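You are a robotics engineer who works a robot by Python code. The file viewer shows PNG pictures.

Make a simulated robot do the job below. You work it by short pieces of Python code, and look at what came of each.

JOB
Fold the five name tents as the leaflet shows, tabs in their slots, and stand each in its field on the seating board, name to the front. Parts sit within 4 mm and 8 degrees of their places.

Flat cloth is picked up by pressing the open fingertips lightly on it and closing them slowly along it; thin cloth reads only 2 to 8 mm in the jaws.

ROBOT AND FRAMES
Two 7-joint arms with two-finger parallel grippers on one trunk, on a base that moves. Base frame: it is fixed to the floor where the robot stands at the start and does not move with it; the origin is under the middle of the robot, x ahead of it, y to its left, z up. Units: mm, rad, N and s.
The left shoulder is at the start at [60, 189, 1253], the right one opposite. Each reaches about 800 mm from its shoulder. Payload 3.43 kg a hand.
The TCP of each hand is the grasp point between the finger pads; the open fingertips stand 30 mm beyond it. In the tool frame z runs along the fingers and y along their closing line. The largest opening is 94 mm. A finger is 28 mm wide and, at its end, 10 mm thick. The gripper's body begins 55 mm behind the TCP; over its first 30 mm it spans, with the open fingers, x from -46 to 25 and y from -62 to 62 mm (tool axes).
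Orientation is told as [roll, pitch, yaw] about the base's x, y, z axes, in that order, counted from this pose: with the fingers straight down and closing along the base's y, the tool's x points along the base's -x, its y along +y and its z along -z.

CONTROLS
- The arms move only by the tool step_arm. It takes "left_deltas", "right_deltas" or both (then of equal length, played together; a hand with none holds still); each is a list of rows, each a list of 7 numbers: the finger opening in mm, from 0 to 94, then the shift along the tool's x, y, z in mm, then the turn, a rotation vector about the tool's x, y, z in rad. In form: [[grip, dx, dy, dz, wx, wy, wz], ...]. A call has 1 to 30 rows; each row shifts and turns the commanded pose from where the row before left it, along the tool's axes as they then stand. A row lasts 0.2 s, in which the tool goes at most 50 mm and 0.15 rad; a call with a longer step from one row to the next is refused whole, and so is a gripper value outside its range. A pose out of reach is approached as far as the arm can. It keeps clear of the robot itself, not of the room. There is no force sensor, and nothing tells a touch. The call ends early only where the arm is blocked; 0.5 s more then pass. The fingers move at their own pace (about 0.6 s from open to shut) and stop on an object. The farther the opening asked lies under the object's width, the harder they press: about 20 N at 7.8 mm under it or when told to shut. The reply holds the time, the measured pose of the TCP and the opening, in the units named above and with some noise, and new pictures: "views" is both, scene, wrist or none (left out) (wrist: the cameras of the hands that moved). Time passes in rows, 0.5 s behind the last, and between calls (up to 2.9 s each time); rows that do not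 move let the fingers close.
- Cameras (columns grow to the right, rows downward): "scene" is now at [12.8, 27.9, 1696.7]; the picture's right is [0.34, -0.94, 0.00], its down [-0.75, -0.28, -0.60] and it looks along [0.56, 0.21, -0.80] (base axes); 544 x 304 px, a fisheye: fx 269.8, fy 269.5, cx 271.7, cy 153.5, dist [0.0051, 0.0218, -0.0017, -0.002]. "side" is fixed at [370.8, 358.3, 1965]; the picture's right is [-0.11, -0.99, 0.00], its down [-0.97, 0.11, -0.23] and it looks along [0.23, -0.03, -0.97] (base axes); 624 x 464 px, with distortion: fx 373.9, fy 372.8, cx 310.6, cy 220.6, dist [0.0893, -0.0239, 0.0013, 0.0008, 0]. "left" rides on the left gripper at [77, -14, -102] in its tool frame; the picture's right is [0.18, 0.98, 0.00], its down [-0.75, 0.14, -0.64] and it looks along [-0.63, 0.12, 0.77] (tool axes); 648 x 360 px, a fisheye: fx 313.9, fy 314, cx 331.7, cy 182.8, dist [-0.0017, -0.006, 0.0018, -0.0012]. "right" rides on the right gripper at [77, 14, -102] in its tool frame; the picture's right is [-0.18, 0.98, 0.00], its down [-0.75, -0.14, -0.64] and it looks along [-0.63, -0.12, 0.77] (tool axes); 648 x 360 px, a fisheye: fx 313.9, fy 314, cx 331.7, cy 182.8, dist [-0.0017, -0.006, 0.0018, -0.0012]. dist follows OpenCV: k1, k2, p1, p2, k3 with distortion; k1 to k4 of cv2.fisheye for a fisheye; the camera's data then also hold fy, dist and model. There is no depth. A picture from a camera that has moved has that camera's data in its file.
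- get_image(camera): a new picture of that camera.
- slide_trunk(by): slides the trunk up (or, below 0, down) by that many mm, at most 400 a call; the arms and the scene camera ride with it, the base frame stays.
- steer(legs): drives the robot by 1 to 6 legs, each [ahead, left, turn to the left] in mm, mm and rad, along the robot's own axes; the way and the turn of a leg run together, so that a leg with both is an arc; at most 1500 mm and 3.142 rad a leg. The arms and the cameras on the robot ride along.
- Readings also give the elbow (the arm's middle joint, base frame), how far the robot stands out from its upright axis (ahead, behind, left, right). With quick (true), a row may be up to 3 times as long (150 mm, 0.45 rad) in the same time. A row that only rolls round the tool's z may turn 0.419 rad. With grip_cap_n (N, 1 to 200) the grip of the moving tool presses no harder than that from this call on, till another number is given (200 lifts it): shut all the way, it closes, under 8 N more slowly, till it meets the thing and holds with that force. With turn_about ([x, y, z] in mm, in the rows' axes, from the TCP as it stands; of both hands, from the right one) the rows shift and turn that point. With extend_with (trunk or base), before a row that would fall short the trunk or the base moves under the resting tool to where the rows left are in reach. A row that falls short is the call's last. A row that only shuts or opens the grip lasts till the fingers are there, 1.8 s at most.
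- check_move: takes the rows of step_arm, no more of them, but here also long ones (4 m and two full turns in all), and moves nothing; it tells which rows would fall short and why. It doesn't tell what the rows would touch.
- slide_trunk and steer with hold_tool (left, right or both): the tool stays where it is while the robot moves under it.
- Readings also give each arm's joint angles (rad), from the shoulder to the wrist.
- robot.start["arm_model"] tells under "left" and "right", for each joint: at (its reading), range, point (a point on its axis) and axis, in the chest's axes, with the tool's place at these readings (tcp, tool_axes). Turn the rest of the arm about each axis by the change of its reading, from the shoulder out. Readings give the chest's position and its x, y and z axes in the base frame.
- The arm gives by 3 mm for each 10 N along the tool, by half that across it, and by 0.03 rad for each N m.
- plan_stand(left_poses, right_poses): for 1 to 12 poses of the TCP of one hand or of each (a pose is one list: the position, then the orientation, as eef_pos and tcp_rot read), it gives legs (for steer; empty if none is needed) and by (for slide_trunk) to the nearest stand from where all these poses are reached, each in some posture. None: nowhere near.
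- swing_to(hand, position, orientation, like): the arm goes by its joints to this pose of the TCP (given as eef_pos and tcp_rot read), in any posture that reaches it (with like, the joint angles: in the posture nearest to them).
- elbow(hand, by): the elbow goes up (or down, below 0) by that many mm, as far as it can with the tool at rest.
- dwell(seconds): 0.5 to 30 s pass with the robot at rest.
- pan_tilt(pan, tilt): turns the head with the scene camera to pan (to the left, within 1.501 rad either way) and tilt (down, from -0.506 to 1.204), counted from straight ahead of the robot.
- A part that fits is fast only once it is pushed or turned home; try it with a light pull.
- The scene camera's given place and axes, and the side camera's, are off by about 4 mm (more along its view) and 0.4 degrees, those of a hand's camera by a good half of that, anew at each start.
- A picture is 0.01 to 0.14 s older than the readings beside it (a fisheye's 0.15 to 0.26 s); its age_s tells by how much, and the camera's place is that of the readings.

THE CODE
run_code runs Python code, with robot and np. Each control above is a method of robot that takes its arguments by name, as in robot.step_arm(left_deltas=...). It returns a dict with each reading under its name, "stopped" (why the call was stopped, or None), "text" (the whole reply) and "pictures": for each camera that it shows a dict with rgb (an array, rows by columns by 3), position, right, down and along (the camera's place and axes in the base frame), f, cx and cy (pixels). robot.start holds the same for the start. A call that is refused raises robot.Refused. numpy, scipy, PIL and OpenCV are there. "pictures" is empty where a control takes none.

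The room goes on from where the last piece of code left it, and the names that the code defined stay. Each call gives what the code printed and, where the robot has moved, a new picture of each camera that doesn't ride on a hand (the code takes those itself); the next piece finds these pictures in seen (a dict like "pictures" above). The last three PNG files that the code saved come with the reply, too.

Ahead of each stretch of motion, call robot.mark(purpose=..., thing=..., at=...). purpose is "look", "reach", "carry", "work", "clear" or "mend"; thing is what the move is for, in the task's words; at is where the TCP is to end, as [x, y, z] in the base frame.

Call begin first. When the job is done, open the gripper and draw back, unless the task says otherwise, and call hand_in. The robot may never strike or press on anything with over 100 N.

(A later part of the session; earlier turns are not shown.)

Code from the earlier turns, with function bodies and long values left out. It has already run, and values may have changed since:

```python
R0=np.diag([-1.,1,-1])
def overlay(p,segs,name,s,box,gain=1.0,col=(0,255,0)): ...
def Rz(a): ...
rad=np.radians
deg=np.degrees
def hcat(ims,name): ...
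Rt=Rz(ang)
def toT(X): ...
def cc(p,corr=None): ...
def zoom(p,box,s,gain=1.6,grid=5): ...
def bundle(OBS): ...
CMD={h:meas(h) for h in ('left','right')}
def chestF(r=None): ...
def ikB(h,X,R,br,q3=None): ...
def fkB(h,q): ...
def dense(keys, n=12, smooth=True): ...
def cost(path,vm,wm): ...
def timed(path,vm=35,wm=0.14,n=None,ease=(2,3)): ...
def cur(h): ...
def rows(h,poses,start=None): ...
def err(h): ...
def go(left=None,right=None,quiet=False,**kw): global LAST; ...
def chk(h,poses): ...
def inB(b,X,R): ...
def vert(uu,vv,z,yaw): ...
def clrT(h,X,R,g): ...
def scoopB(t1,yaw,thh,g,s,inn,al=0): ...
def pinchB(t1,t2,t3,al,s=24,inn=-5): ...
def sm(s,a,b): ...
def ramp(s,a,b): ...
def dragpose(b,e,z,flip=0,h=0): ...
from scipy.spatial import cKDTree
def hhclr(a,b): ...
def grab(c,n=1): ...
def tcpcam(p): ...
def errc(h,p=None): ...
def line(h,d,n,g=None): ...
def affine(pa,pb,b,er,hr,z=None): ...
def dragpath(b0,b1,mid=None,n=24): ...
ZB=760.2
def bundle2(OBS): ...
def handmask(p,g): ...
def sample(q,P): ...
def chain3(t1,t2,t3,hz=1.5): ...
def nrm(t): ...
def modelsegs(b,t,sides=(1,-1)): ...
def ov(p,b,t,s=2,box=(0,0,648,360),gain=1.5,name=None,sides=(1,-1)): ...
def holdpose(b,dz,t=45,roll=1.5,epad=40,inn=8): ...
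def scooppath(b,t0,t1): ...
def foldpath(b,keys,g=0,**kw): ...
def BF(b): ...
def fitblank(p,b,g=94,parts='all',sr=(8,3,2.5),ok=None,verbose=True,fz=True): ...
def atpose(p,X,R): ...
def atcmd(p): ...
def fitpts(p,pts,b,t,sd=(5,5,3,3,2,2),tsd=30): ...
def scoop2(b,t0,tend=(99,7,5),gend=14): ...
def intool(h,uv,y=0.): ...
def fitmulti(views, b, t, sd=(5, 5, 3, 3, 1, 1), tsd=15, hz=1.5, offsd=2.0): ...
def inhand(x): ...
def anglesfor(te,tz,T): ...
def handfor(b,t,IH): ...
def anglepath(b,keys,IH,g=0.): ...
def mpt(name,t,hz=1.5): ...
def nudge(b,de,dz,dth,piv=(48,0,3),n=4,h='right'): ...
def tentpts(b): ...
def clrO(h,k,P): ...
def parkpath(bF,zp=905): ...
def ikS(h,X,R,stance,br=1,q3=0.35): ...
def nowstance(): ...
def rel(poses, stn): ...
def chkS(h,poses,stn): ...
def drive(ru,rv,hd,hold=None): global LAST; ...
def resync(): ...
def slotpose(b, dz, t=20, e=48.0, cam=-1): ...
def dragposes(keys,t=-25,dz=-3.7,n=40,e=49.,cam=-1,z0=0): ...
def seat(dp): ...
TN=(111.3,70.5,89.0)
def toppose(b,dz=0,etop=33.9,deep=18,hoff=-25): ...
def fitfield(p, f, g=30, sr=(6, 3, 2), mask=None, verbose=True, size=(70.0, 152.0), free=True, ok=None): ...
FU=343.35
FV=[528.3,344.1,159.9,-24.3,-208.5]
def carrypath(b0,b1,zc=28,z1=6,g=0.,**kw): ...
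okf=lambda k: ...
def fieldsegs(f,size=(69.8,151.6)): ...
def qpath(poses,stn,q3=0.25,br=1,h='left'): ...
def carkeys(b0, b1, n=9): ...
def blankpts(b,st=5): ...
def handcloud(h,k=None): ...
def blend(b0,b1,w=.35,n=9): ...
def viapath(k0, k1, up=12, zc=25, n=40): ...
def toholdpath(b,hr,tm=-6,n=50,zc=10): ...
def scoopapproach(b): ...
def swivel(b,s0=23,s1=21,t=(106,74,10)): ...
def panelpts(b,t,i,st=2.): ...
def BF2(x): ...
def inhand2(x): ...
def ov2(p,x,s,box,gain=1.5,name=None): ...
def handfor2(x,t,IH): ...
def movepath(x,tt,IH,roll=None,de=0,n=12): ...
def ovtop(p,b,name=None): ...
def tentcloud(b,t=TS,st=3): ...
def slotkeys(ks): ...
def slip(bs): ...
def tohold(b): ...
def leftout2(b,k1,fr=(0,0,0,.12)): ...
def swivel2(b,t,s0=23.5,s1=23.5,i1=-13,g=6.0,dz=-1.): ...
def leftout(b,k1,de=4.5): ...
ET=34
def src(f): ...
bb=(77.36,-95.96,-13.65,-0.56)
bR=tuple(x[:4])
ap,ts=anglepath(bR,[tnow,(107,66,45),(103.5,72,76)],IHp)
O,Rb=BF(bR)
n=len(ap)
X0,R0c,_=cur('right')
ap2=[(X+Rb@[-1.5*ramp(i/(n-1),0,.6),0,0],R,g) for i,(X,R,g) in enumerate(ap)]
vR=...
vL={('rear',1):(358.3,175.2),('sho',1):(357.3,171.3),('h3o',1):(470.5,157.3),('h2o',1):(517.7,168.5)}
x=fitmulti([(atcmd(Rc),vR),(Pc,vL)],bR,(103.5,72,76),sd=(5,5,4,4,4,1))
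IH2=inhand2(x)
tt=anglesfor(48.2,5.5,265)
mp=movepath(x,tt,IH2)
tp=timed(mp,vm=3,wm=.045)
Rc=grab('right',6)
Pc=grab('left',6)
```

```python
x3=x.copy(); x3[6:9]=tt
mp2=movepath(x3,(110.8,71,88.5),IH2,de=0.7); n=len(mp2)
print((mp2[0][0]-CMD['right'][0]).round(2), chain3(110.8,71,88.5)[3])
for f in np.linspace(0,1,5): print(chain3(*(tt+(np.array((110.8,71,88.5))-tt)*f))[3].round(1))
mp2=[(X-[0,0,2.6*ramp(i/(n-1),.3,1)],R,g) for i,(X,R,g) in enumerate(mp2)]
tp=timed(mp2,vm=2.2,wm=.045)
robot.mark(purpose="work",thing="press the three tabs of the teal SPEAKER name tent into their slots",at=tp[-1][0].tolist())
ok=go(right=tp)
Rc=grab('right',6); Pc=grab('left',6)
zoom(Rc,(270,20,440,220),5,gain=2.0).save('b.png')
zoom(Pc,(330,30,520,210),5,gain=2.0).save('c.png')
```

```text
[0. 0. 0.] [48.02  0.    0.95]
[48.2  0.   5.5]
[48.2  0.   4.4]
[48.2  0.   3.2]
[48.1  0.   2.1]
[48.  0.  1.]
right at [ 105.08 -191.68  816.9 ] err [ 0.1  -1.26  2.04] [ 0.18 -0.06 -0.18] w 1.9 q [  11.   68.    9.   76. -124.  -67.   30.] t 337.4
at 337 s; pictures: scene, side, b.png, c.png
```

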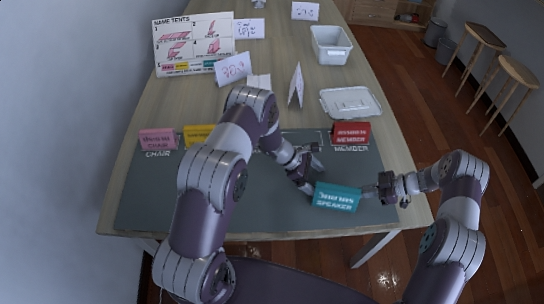

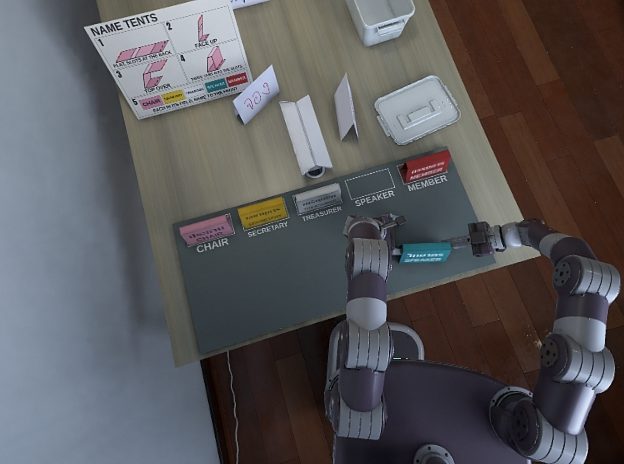

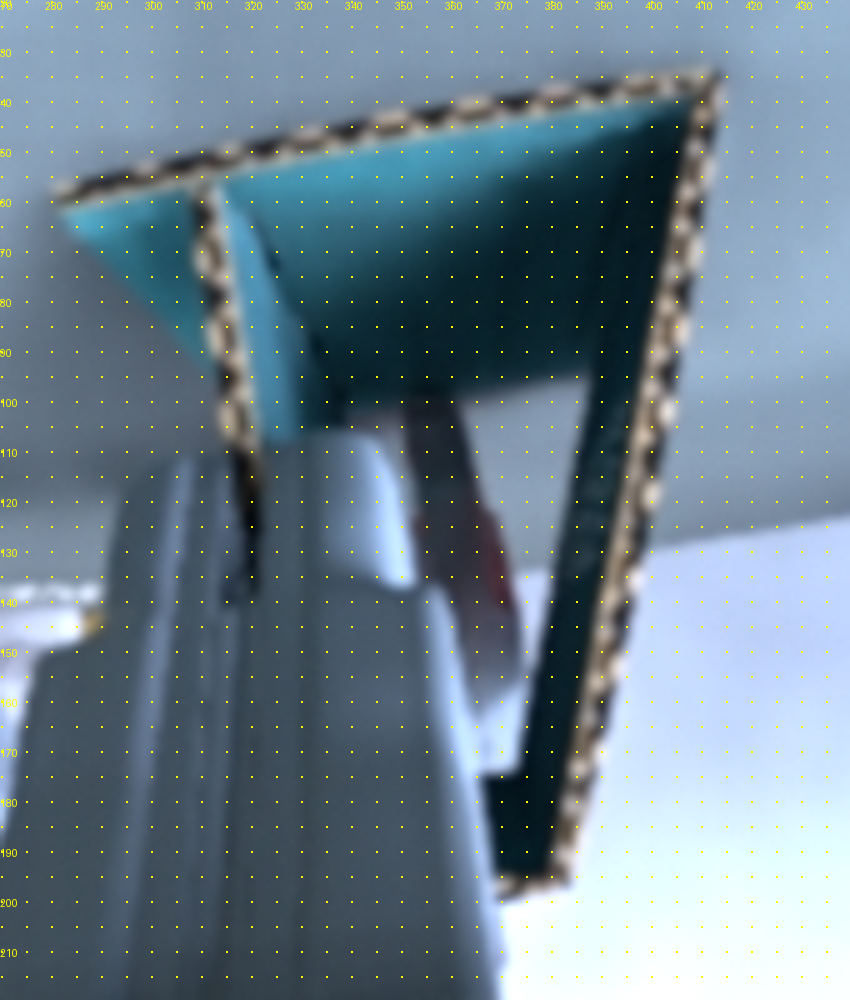

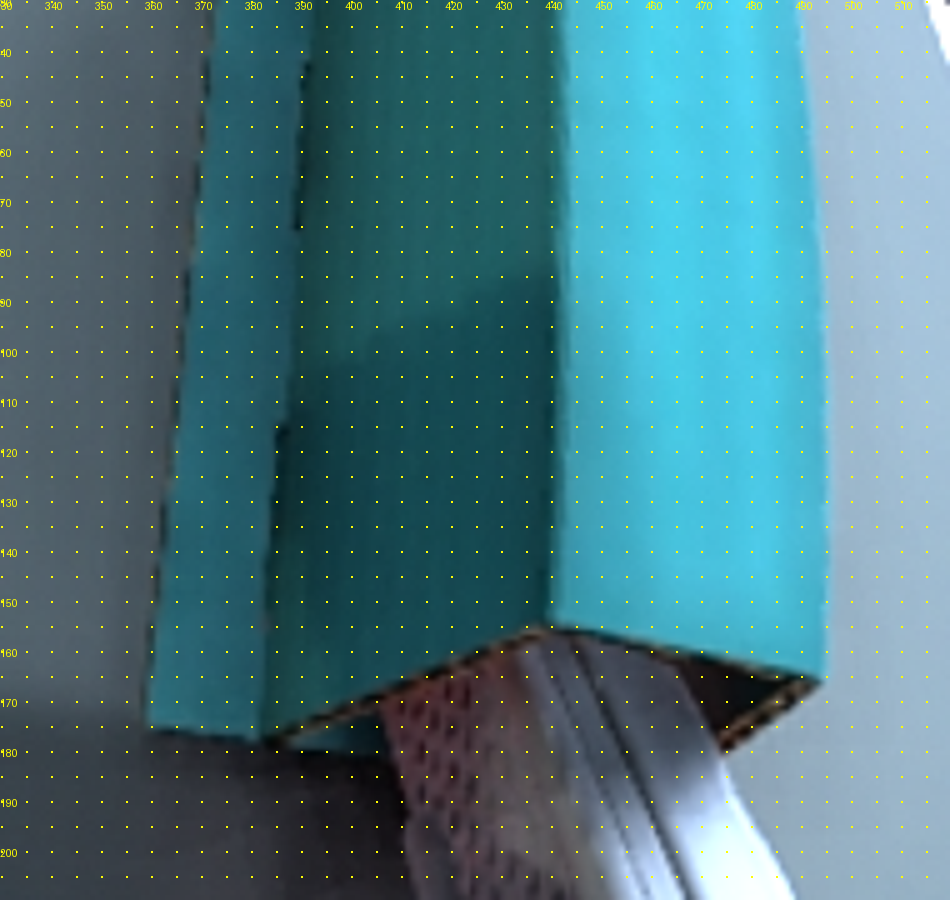

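```python
tp=line('right',[0,0,7],3)
robot.mark(purpose="work",thing="light pull to check the tabs of the teal SPEAKER name tent",at=tp[-1][0].tolist())
ok=go(right=tp)
Rd=grab('right',6); Pd=grab('left',6)
zoom(Rd,(270,20,440,220),5,gain=2.0).save('b.png')
zoom(Pd,(330,30,520,210),5,gain=2.0).save('c.png')
```

```text
right at [ 104.55 -189.05  820.7 ] err [-0.43  1.38 -1.16] [-1.   0.  -0.1] w 2.2 q [  10.   67.    9.   77. -124.  -66.   29.] t 338.3
at 338 s; pictures: scene, side, b.png, c.png
```

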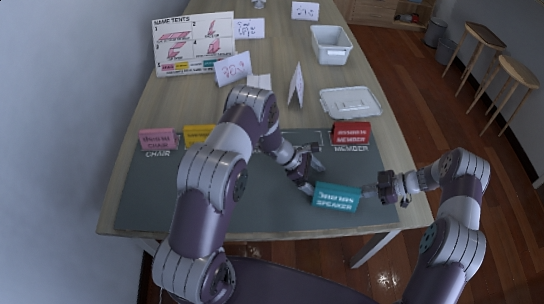

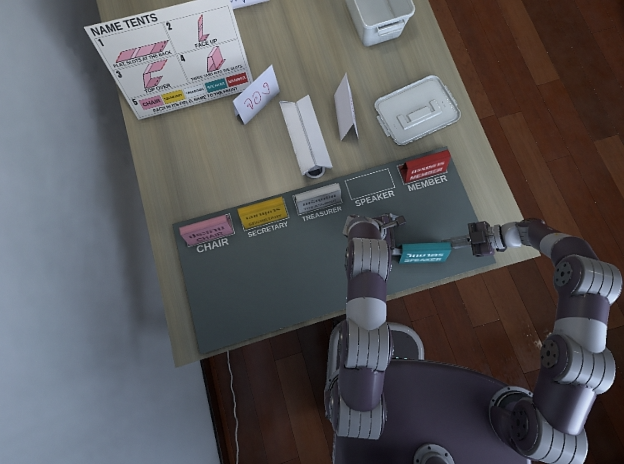

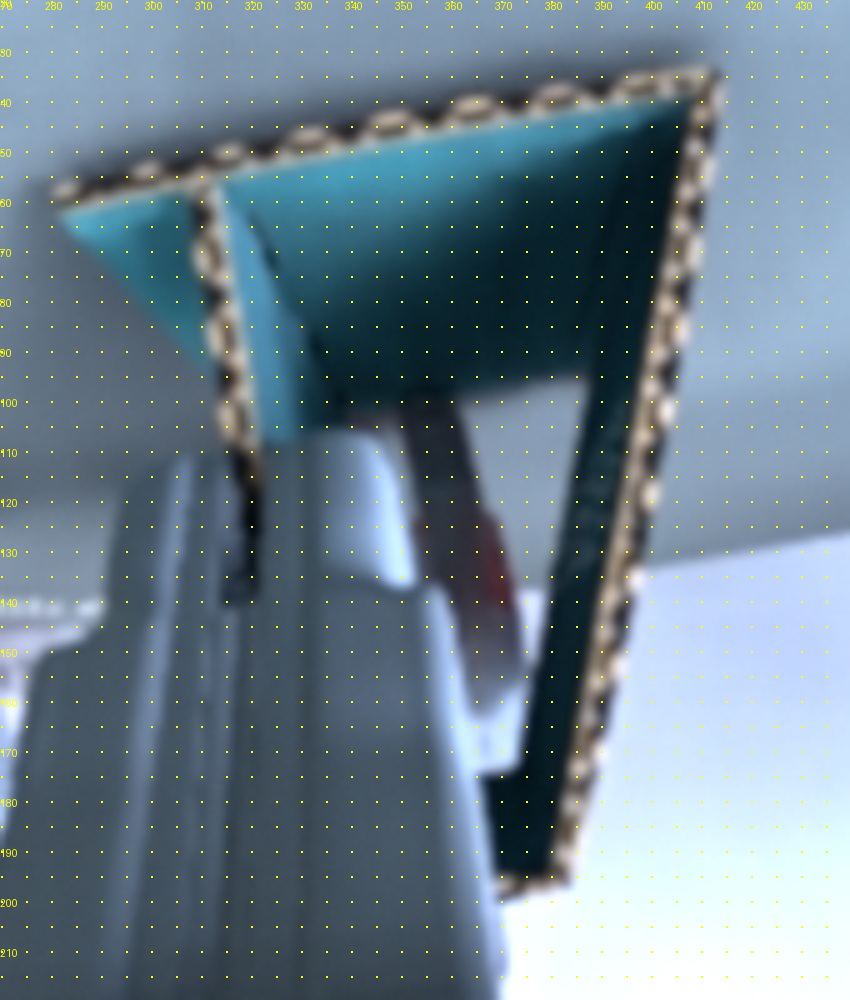

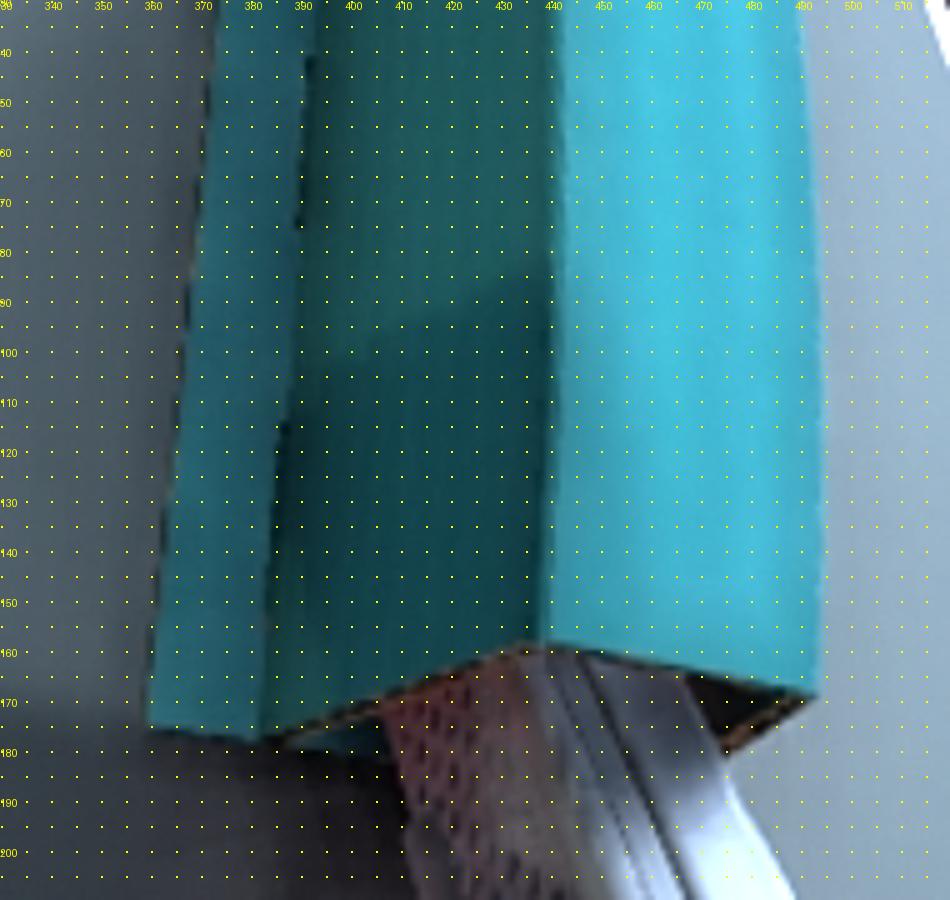

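```python
X,R,g=cur('right'); O,Rb=BF(x[:4])
Xl=X-[0,0,4]
d=Rb@np.array([0,-30,8.])
tp=[(X-[0,0,2],R,0.),(Xl,R,0.),(Xl,R,13.)]+[(Xl+d*f,R,13.) for f in (.2,.55,.85,1)]
robot.mark(purpose="clear",thing="back panel of the teal SPEAKER name tent",at=tp[-1][0].tolist())
ok=go(right=tp)
Rc=grab('right',6); Pc=grab('left',6)
bb2=fitblank(Pc,bb,parts='base',fz=False,ok=lambda f:(f[0]=='edge'))
hcat([ov(Pc,bb2,TN,s=1.3),ov(atcmd(Rc),tuple(x[:4]),TN,s=1.3)],'a.png')
zoom(Pc,(330,110,520,210),6,gain=2.0).save('c.png')
```

```text
right at [  98.16 -219.59  825.1 ] err [ 0.3  -0.03 -0.76] [ 0.13 -0.22 -0.19] w 13.0 q [  14.   69.    8.   74. -127.  -70.   31.] t 340.2
left [ 76.82 -96.07 -13.66  -0.56] {('edge', 0, 1): (2, 0.0)}
at 340 s; pictures: scene, side, a.png, c.png
```

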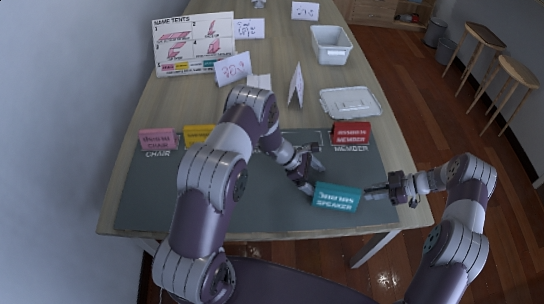

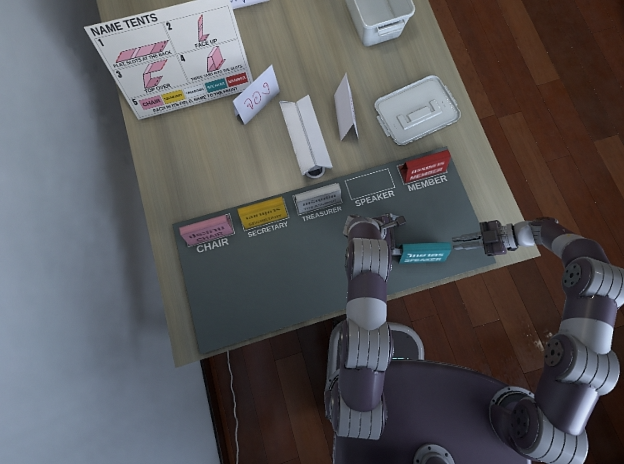

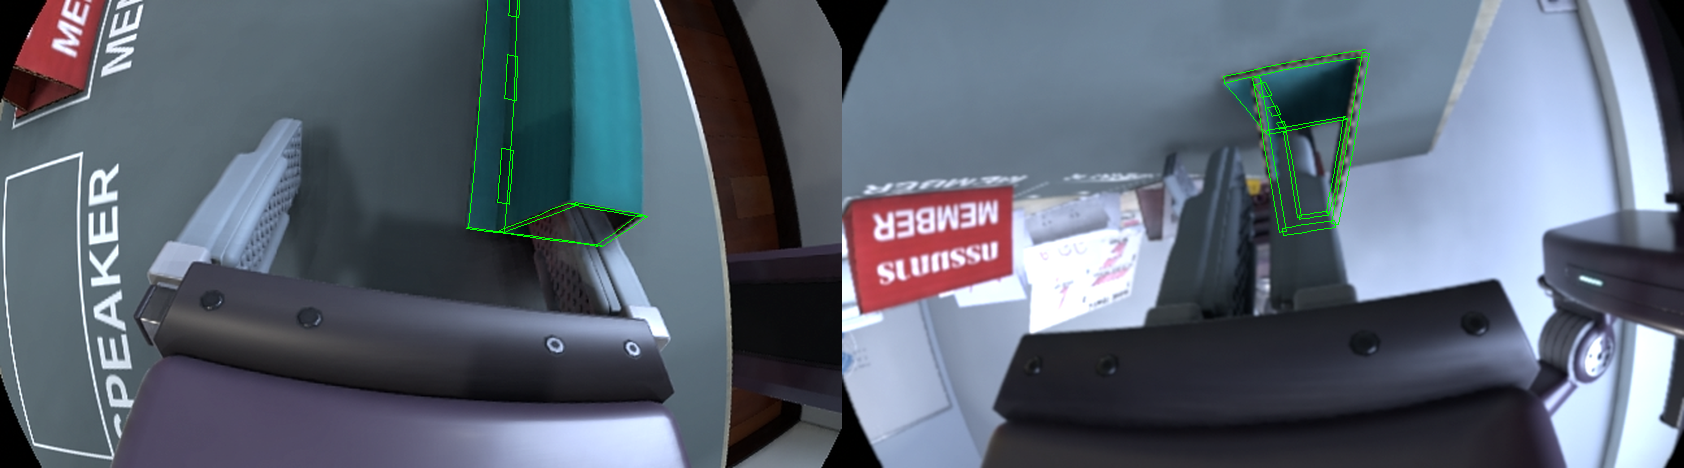

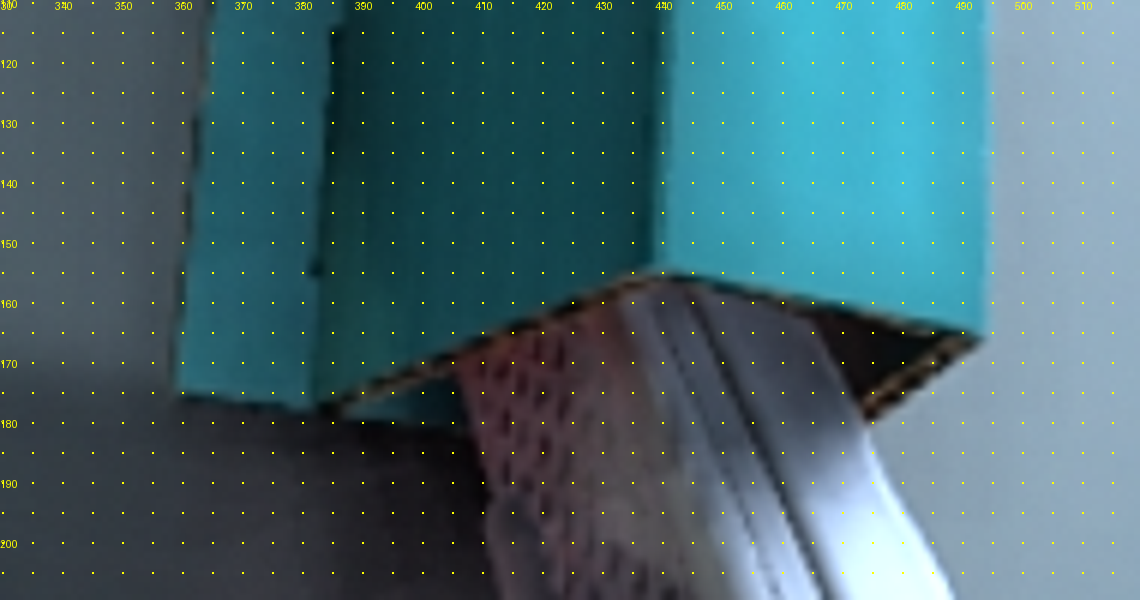

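```python
bT=(77.6,-96.3,-13.65)
tg=(FU,FV[3],0.)
s0=nowstance(); print(s0)
print(robot.start['arm_model']['left'] if False else [np.round(deg(np.array(j['range']))) for j in robot.start['arm_model']['left']['joints']] if 'joints' in robot.start['arm_model']['left'] else robot.start['arm_model']['left'].keys())
cp=carrypath(bT,tg,zc=26,z1=6,etop=ET)
for stn in [s0,(-258,-110,-22.3,1098),(-258,-130,-22.3,1098),(-258,-60,-22.3,1098),(-258,0,-22.3,1098)]:
    print(stn); print(qpath(cp[::10]+[cp[-1]],stn).round())
```

```text
(np.float64(-304.7757717669881), np.float64(97.25233722756174), np.float64(-22.331907235353032), np.float64(1099.4))
dict_keys(['at', 'range', 'point', 'axis', 'slides', 'tcp', 'tool_axes'])
(np.float64(-304.7757717669881), np.float64(97.25233722756174), np.float64(-22.331907235353032), np.float64(1099.4))
[[-31.  49.  14.  78.  -0.  38. 129.]
 [-28.  48.  14.  76.  -0.  42. 128.]
 [-22.  51.  14.  67.  -0.  47. 125.]
 [-16.  58.  14.  52.  -0.  56. 122.]
 [-11.  71.  14.  23.  -0.  72. 120.]
 [ nan  nan  nan  nan  nan  nan  nan]
 [ nan  nan  nan  nan  nan  nan  nan]]
(-258, -110, -22.3, 1098)
[[-13.  33.  14. 126.  -0.   7. 112.]
 [-10.  29.  14. 123.  -0.  13. 110.]
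 [ -3.  32.  14. 114.  -0.  20. 106.]
 [  3.  37.  14. 101.  -0.  28. 102.]
 [  8.  43.  14.  86.  -0.  37. 101.]
 [ 11.  50.  14.  70.  -0.  45. 100.]
 [ 12.  56.  14.  61.  -0.  49. 100.]]
(-258, -130, -22.3, 1098)
[[-10.  32.  14. 129.  -0.   5. 109.]
 [ -7.  28.  14. 126.  -0.  12. 106.]
 [ -0.  31.  14. 116.  -0.  18. 102.]
 [  6.  36.  14. 103.  -0.  27. 100.]
 [ 10.  42.  14.  87.  -0.  36.  98.]
 [ 13.  50.  14.  71.  -0.  45.  98.]
 [ 14.  55.  14.  63.  -0.  48.  98.]]
(-258, -60, -22.3, 1098)
[[-20.  35.  14. 119.  -0.  12. 119.]
 [-17.  31.  14. 116.  -0.  18. 117.]
 [-10.  34.  14. 108.  -0.  23. 113.]
 [ -3.  39.  14.  96.  -0.  31. 109.]
 [  2.  45.  14.  81.  -0.  40. 107.]
 [  5.  52.  14.  65.  -0.  48. 106.]
 [  7.  58.  14.  56.  -0.  51. 105.]]
(-258, 0, -22.3, 1098)
[[-27.  38.  14. 108.  -0.  19. 126.]
 [-24.  35.  14. 106.  -0.  24. 124.]
 [-17.  37.  14.  99.  -0.  29. 120.]
 [-10.  42.  14.  88.  -0.  36. 116.]
 [ -5.  48.  14.  73.  -0.  44. 113.]
 [ -1.  56.  14.  57.  -0.  53. 112.]
 [  1.  62.  14.  47.  -0.  57. 111.]]
at 340 s; pictures: none, as the robot has not moved
```

```python
cp=carrypath(bT,tg,zc=26,z1=0,etop=ET)
for rv in (97,70,40,20,0,-30):
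    stn=(-258,rv,-22.3,1098)
    print(rv,qpath([cp[0],cp[-12],cp[-1],toppose(tg,28,etop=ET)],stn).round().tolist())
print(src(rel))
print(deg(np.array(robot.start['arm_model']['left']['range'])).round())
```

```text
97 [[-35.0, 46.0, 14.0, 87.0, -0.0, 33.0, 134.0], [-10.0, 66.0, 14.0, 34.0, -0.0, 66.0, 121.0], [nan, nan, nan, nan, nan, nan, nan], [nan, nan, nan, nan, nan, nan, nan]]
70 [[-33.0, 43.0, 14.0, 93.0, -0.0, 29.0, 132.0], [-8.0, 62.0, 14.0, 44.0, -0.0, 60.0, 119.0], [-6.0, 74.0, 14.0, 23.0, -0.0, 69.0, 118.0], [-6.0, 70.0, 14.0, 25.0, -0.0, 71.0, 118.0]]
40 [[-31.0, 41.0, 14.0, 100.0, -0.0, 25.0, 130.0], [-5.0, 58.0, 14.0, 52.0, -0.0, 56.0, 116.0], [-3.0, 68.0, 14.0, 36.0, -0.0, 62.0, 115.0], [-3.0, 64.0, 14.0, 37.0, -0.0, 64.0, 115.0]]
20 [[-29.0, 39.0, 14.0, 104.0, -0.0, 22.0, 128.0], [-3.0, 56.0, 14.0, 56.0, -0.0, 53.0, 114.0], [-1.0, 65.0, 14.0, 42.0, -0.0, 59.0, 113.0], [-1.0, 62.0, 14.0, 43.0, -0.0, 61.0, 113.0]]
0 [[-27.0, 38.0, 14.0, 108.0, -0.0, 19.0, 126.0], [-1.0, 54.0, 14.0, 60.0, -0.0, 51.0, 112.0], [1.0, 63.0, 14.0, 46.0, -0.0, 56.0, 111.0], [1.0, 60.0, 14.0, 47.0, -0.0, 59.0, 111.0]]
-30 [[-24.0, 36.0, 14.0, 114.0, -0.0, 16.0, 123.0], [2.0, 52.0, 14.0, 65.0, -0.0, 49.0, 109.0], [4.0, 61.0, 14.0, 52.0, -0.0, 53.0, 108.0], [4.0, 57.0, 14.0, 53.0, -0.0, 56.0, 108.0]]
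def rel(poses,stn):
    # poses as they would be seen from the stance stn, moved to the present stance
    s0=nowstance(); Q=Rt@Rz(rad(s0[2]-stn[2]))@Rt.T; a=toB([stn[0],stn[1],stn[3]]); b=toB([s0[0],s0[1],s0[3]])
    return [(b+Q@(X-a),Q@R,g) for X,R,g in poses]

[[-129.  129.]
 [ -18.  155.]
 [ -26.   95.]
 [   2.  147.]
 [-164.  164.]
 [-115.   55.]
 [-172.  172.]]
at 340 s; pictures: none, as the robot has not moved
```

```python
k1=toppose(bT,32,etop=ET)+(56.,)
lp=leftout(bT,k1)
X0,R0r,g0=cur('right'); O,Rb=BF(bT)
rp=dense([(X0,R0r,g0),(X0+Rb@[-6,-22,16],R0r,20.),(X0+Rb@[-50,-55,65],R0r,60.),(X0+Rb@[-100,-70,105],R0r,80.)])
lpt=[lp[0],lp[12]]+timed(lp[12:],vm=22,wm=.12,ease=(1,2))
rpt=timed(rp,vm=18,wm=.12)
print(len(lpt),len(rpt),toT(rpt[-1][0]))
TC=tentcloud(bT,TN)
print([round(float(clrO('left',k,TC)),1) for k in lpt])
print([round(float(clrO('right',k,TC)),1) for k in rpt])
rr=rpt+[rpt[-1]]*(len(lpt)-len(rpt))
print([round(float(cKDTree(handcloud('left',a)).query(handcloud('right',c))[0].min())) for a,c in zip(lpt,rr)])
chk('left',lpt); chk('right',rpt)
```

```text
16 12 [ -15.84 -263.99  930.86]
[1.2, 3.2, 3.7, 4.6, 12.5, 18.3, 27.3, 26.0, 24.8, 24.2, 25.3, 27.0, 25.5, 22.7, 20.9, 20.0]
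[16.3, 25.1, 38.2, 51.2, 63.3, 74.9, 86.0, 96.3, 106.7, 114.4, 119.6, 122.1]
[136, 149, 170, 196, 214, 227, 235, 232, 219, 190, 162, 136, 113, 91, 79, 73]
left every row is in reach
right every row is in reach
at 340 s; pictures: scene, side
```

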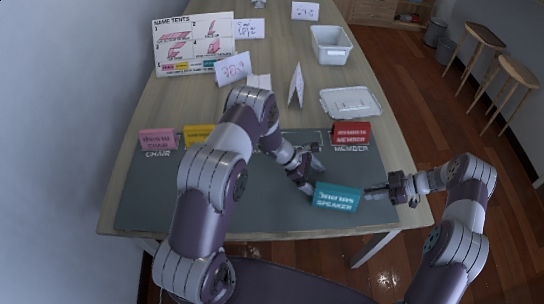

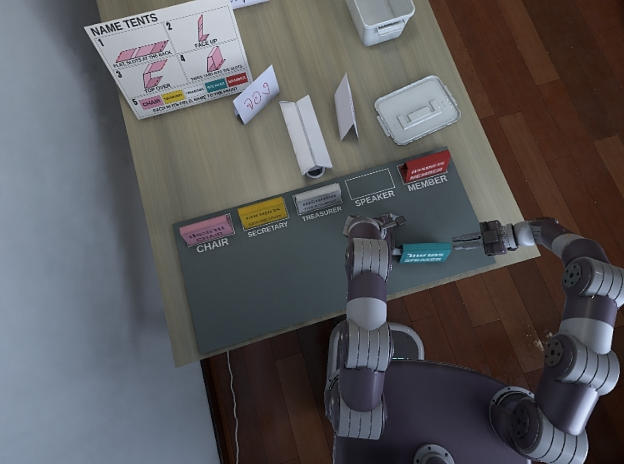

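```python
rp=dense([(X0,R0r,g0),(X0+Rb@[-6,-24,16],R0r,20.),(X0+Rb@[-52,-68,65],R0r,60.),(X0+Rb@[-105,-95,105],R0r,80.)])
rpt=timed(rp,vm=18,wm=.12); chk('right',rpt)
robot.mark(purpose="reach",thing="ridge of the folded teal SPEAKER name tent",at=lpt[-1][0].tolist())
ok=go(left=lpt,right=rpt)
Pe=grab('left',6)
ov(atcmd(Pe),bT,TN,s=2.2,name='a.png',gain=1.5)
```

```text
right every row is in reach
left at [ 105.86 -127.89  877.1 ] err [ 1.12  0.73 -0.1 ] [ 0.02 -0.18 -0.01] w 56.9 q [-31.  50.   2.  88.  -0.  39. 130.] t 344.1
right at [ -27.2  -287.58  930.4 ] err [-0.6  -0.48 -0.46] [ 0.04 -0.13 -0.04] w 80.2 q [  31.   47.   10.   93. -140.  -77.   25.] t 344.1
at 344 s; pictures: scene, side, a.png
```

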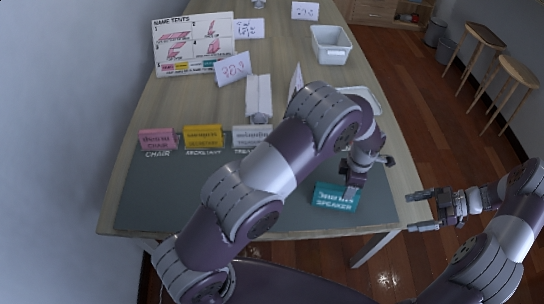

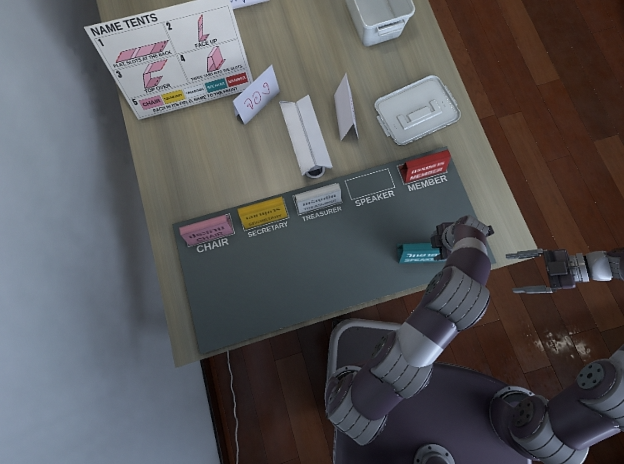

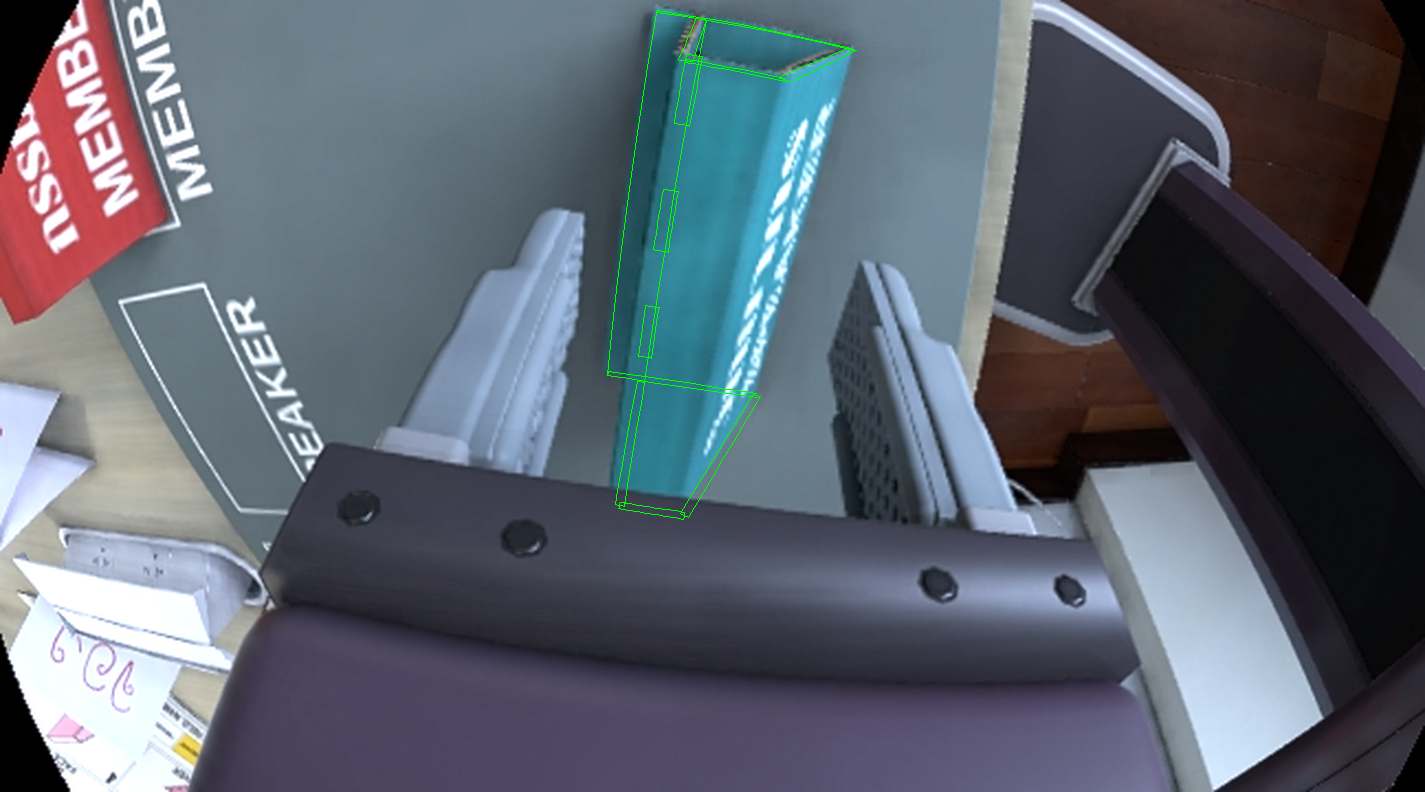

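```python
hcat([zoom(Pe,(285,0,400,50),8,gain=1.6),ov(atcmd(Pe),bT,TN,s=8,box=(285,0,400,50),gain=1.6)],'a.png')
hcat([zoom(Pe,(265,150,360,240),8,gain=1.6),ov(atcmd(Pe),bT,TN,s=8,box=(265,150,360,240),gain=1.6)],'b.png')
```

```text
at 344 s; pictures: a.png, b.png
```

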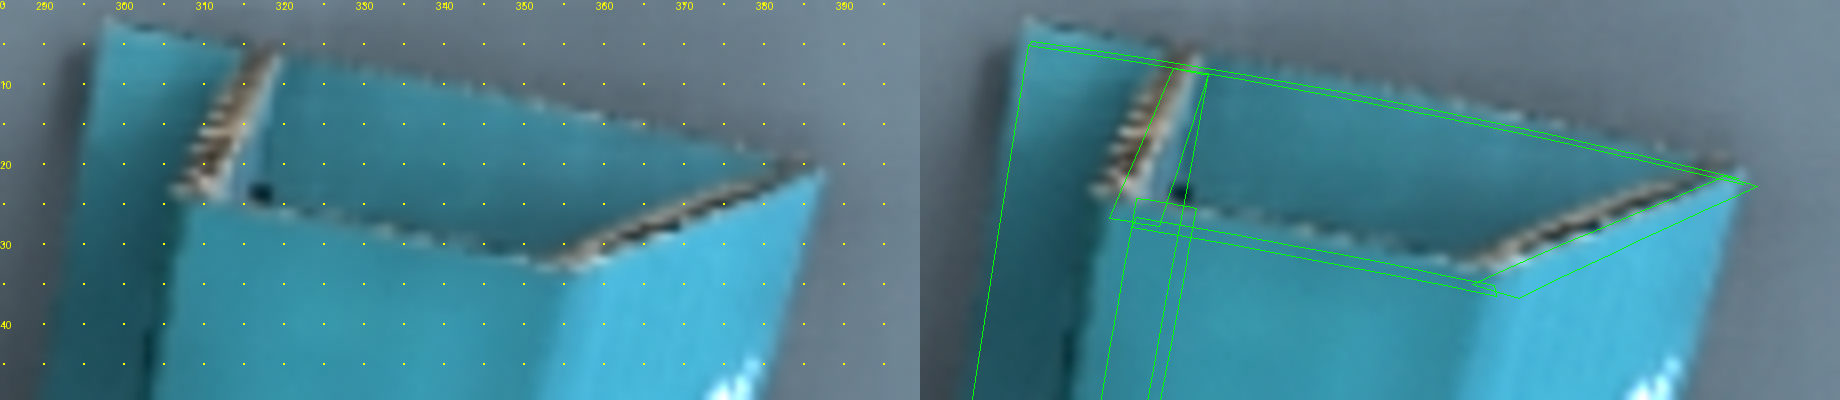

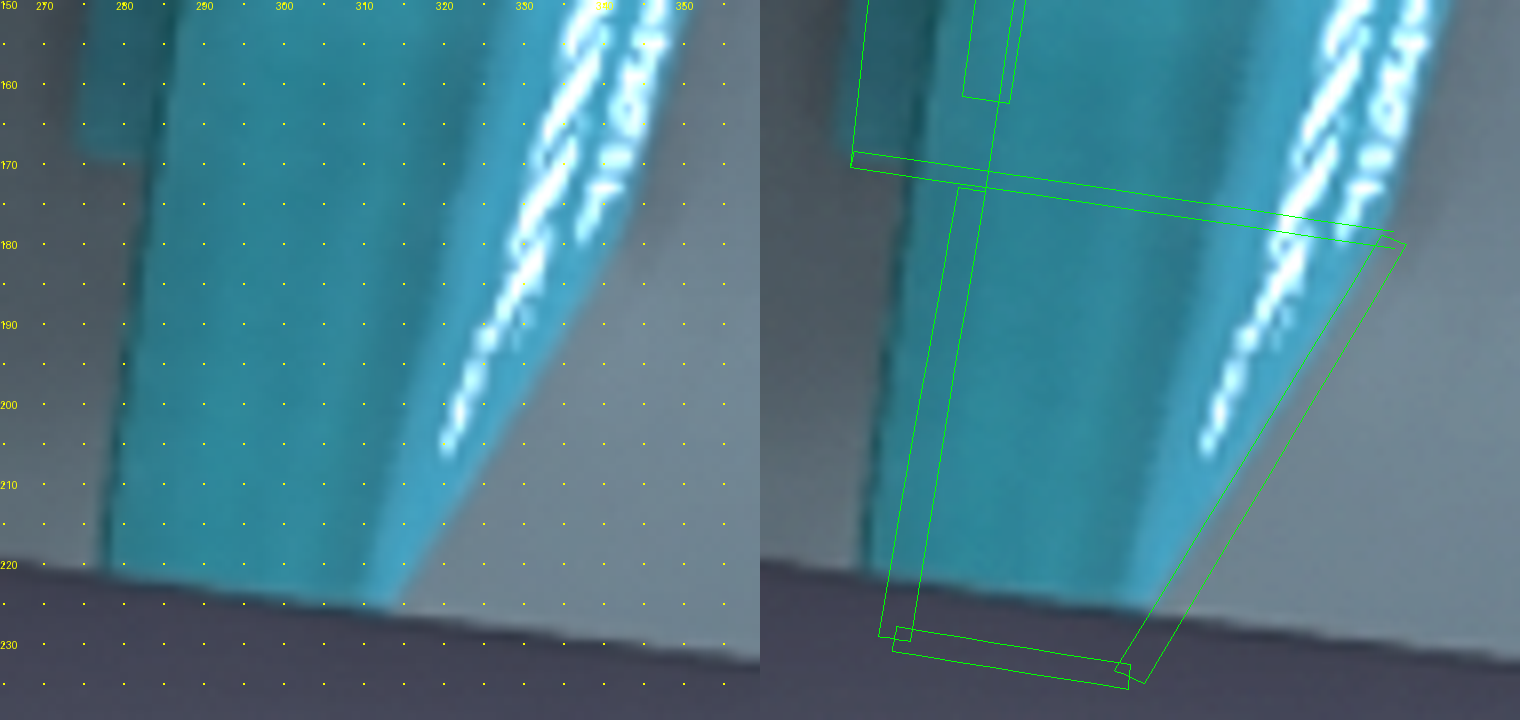

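```python
vv={('rear',-1):(297.7,2.2),('rear',1):(273.6,168.8),('h1o',-1):(387.8,21),('h2o',-1):(356.7,33.3),('h3o',-1):(306.8,24),('h1o',1):(342.3,179)}
xg=fitpts(atcmd(Pe),vv,bT,TN,sd=(4,4,2,1,.4,.4),tsd=.5)
bT=tuple(xg[:3])
gp=[toppose(bT,z,etop=ET)+(g,) for z,g in ((24,54.),(13,50.),(4,46.),(0,44.))]
TC=tentcloud(bT,TN); print([round(float(clrO('left',k,TC)),1) for k in gp])
ok=go(left=gp+[gp[-1][:2]+(0.,)],grip_cap_n=5)
Pf=grab('left',6)
ov(atcmd(Pf),bT,TN,s=2,name='a.png',gain=1.5)
```

```text
b [ 79.37 -97.49 -14.4   -0.16] roll,pitch [0.26 0.05] t [111.29  70.48  88.99] res 1.3
[13.6, 8.6, 6.6, 5.6]
left at [ 104.85 -128.41  846.5 ] err [-1.23  1.75  1.3 ] [ 0.03 -0.13  0.11] w 30.7 q [-31.  54.   4.  86.  -0.  36. 129.] t 346.8
at 347 s; pictures: scene, side, a.png
```

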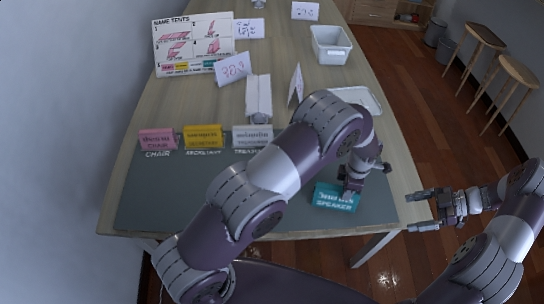

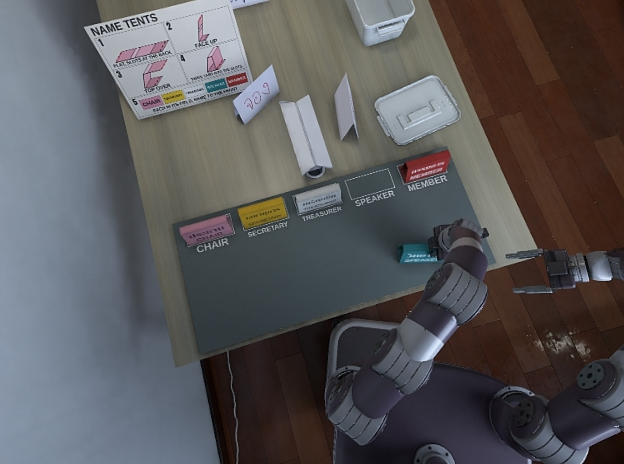

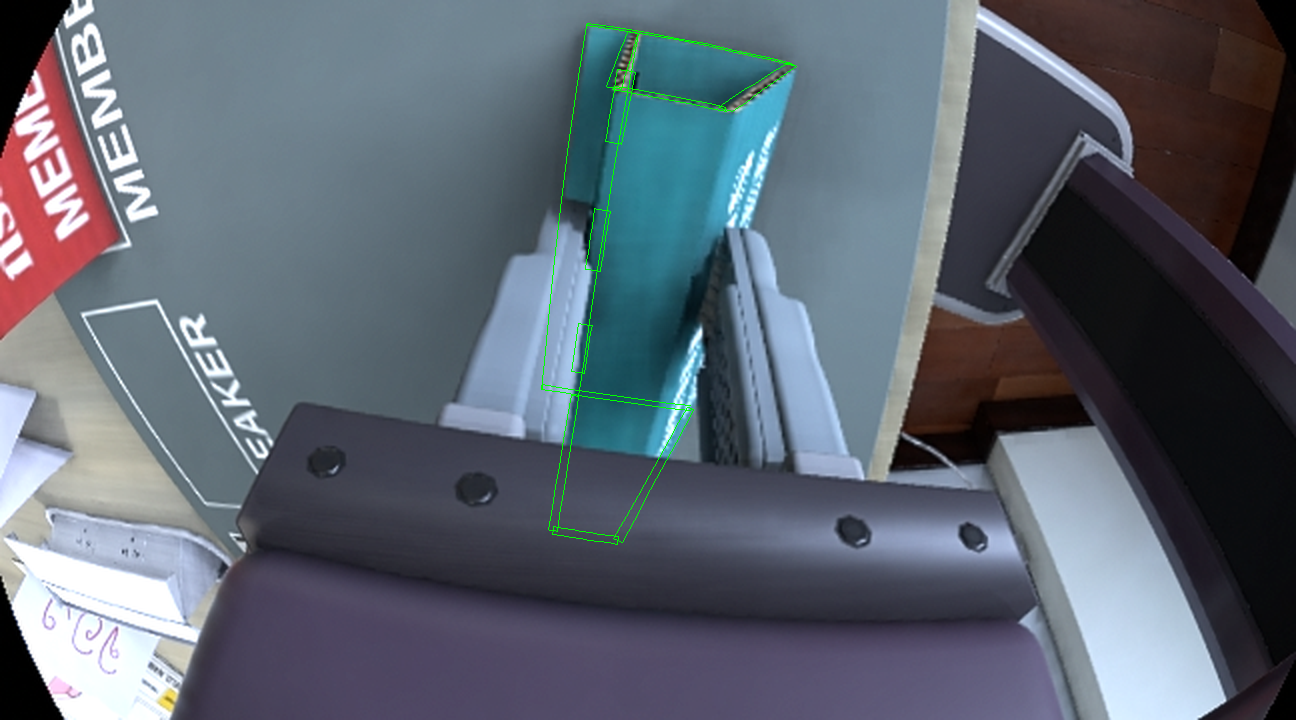

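```python
s0=nowstance(); stn=(-258,-112,-22.3,1098)
pre=(225.,FV[3]-(stn[1]-s0[1]),0.); print(pre, 'after',pre[0]+stn[0]-s0[0])
cp=carrypath(bT,pre,zc=26,z1=24,etop=ET)
tp=timed(cp,vm=24,wm=.1,ease=(3,3)); print(len(tp)); chk('left',tp)
print(qpath(tp[::4],s0).round())
robot.mark(purpose="carry",thing="teal SPEAKER name tent to its field on the seating board",at=toppose(tg,0,etop=ET)[0].tolist())
ok=go(left=tp)
Pg=grab('left',6)
ov(atcmd(Pg),pre+(24,),TN,s=2,name='a.png',gain=1.5)
```

```text
(225.0, np.float64(182.96603279714074), 0.0) after 270.9186867597164
18
left every row is in reach
[[-31.  49.  14.  78.  -0.  39. 128.]
 [-23.  43.  14.  86.  -0.  36. 124.]
 [-11.  41.  14.  92.  -0.  33. 116.]
 [  1.  41.  14.  92.  -0.  33. 108.]
 [ 10.  43.  14.  87.  -0.  36. 102.]]
left at [258.49 160.18 868.5 ] err [-0.51  2.21 -0.7 ] [-0.29 -0.34 -0.02] w 30.1 q [ 11.  45.   8.  93.   1.  34. 101.] t 350.7
at 351 s; pictures: scene, side, a.png
```

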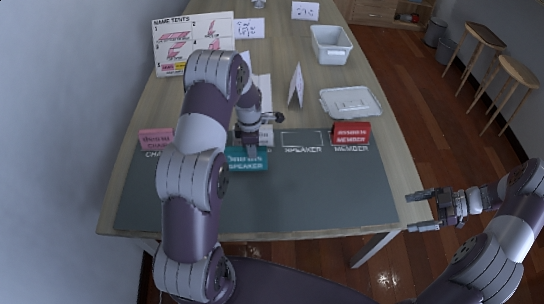

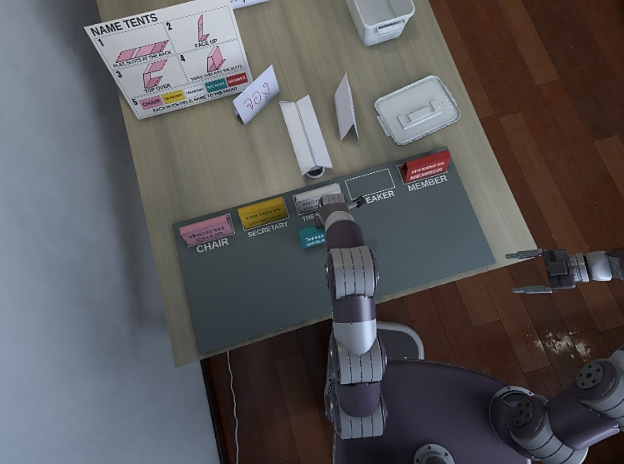

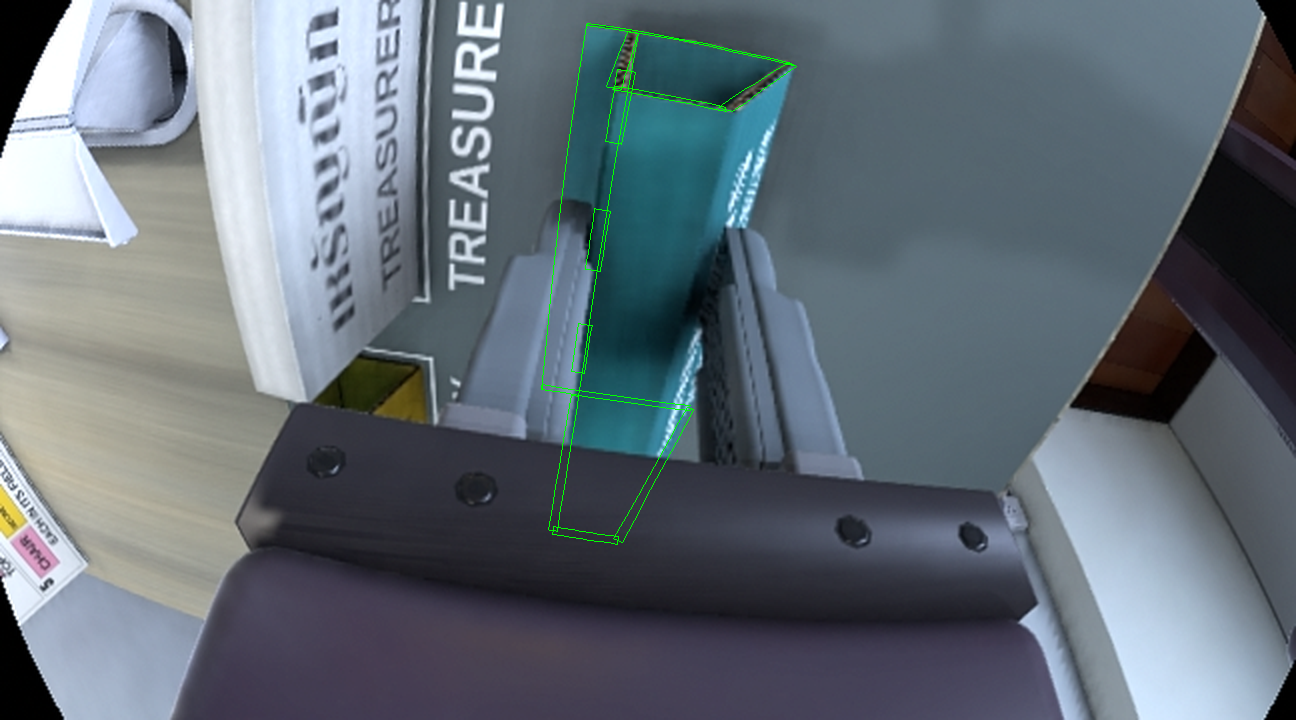

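```python
drive(-258,-112,-22.3)
Pg=grab('left',6)
ff=fitfield(atcmd(Pg),(374.3,FV[3],0),g=30)
print(ff)
Xh,Rh=CMD['left']; yaw=deg(np.arctan2(*( (Rt.T@Rh@(Rz(rad(90))@R0).T)[[1,0],0] )))
Ob=toT(Xh-Rh@(Rz(rad(90))@R0).T@np.array([ET,-25,85.])); print('tent now',Ob,yaw)
bnow=(Ob[0],Ob[1],yaw,Ob[2]-ZB)
overlay(cc(atcmd(Pg)),modelsegs(bnow,TN)+fieldsegs(ff[:3] if not isinstance(ff[0],(tuple,list,np.ndarray)) else ff[0]),'a.png',2,(0,0,648,360),1.5)
```

```text
stopped None stance [-257.5 -111.8  -22.3 1098.7] t 352.8
left [304.97 -48.54 868.97] [ 11.  45.   8.  92.   0.  34. 101.]
right [  20.86 -495.18  930.33] [  31.   47.   10.   93. -140.  -77.   25.]
left [376.74 -27.13  -0.11] size [ 69.56 151.94] {(-1, 0): (10, -0.01), (0, 1): (6, -0.0), (1, 0): (22, -0.0)}
(np.float64(376.7397353052261), np.float64(-27.13482123870508), np.float64(-0.1081271059696624))
tent now [271.64 -23.79 783.63] -0.02976182973287352
at 353 s; pictures: scene, side, a.png
```

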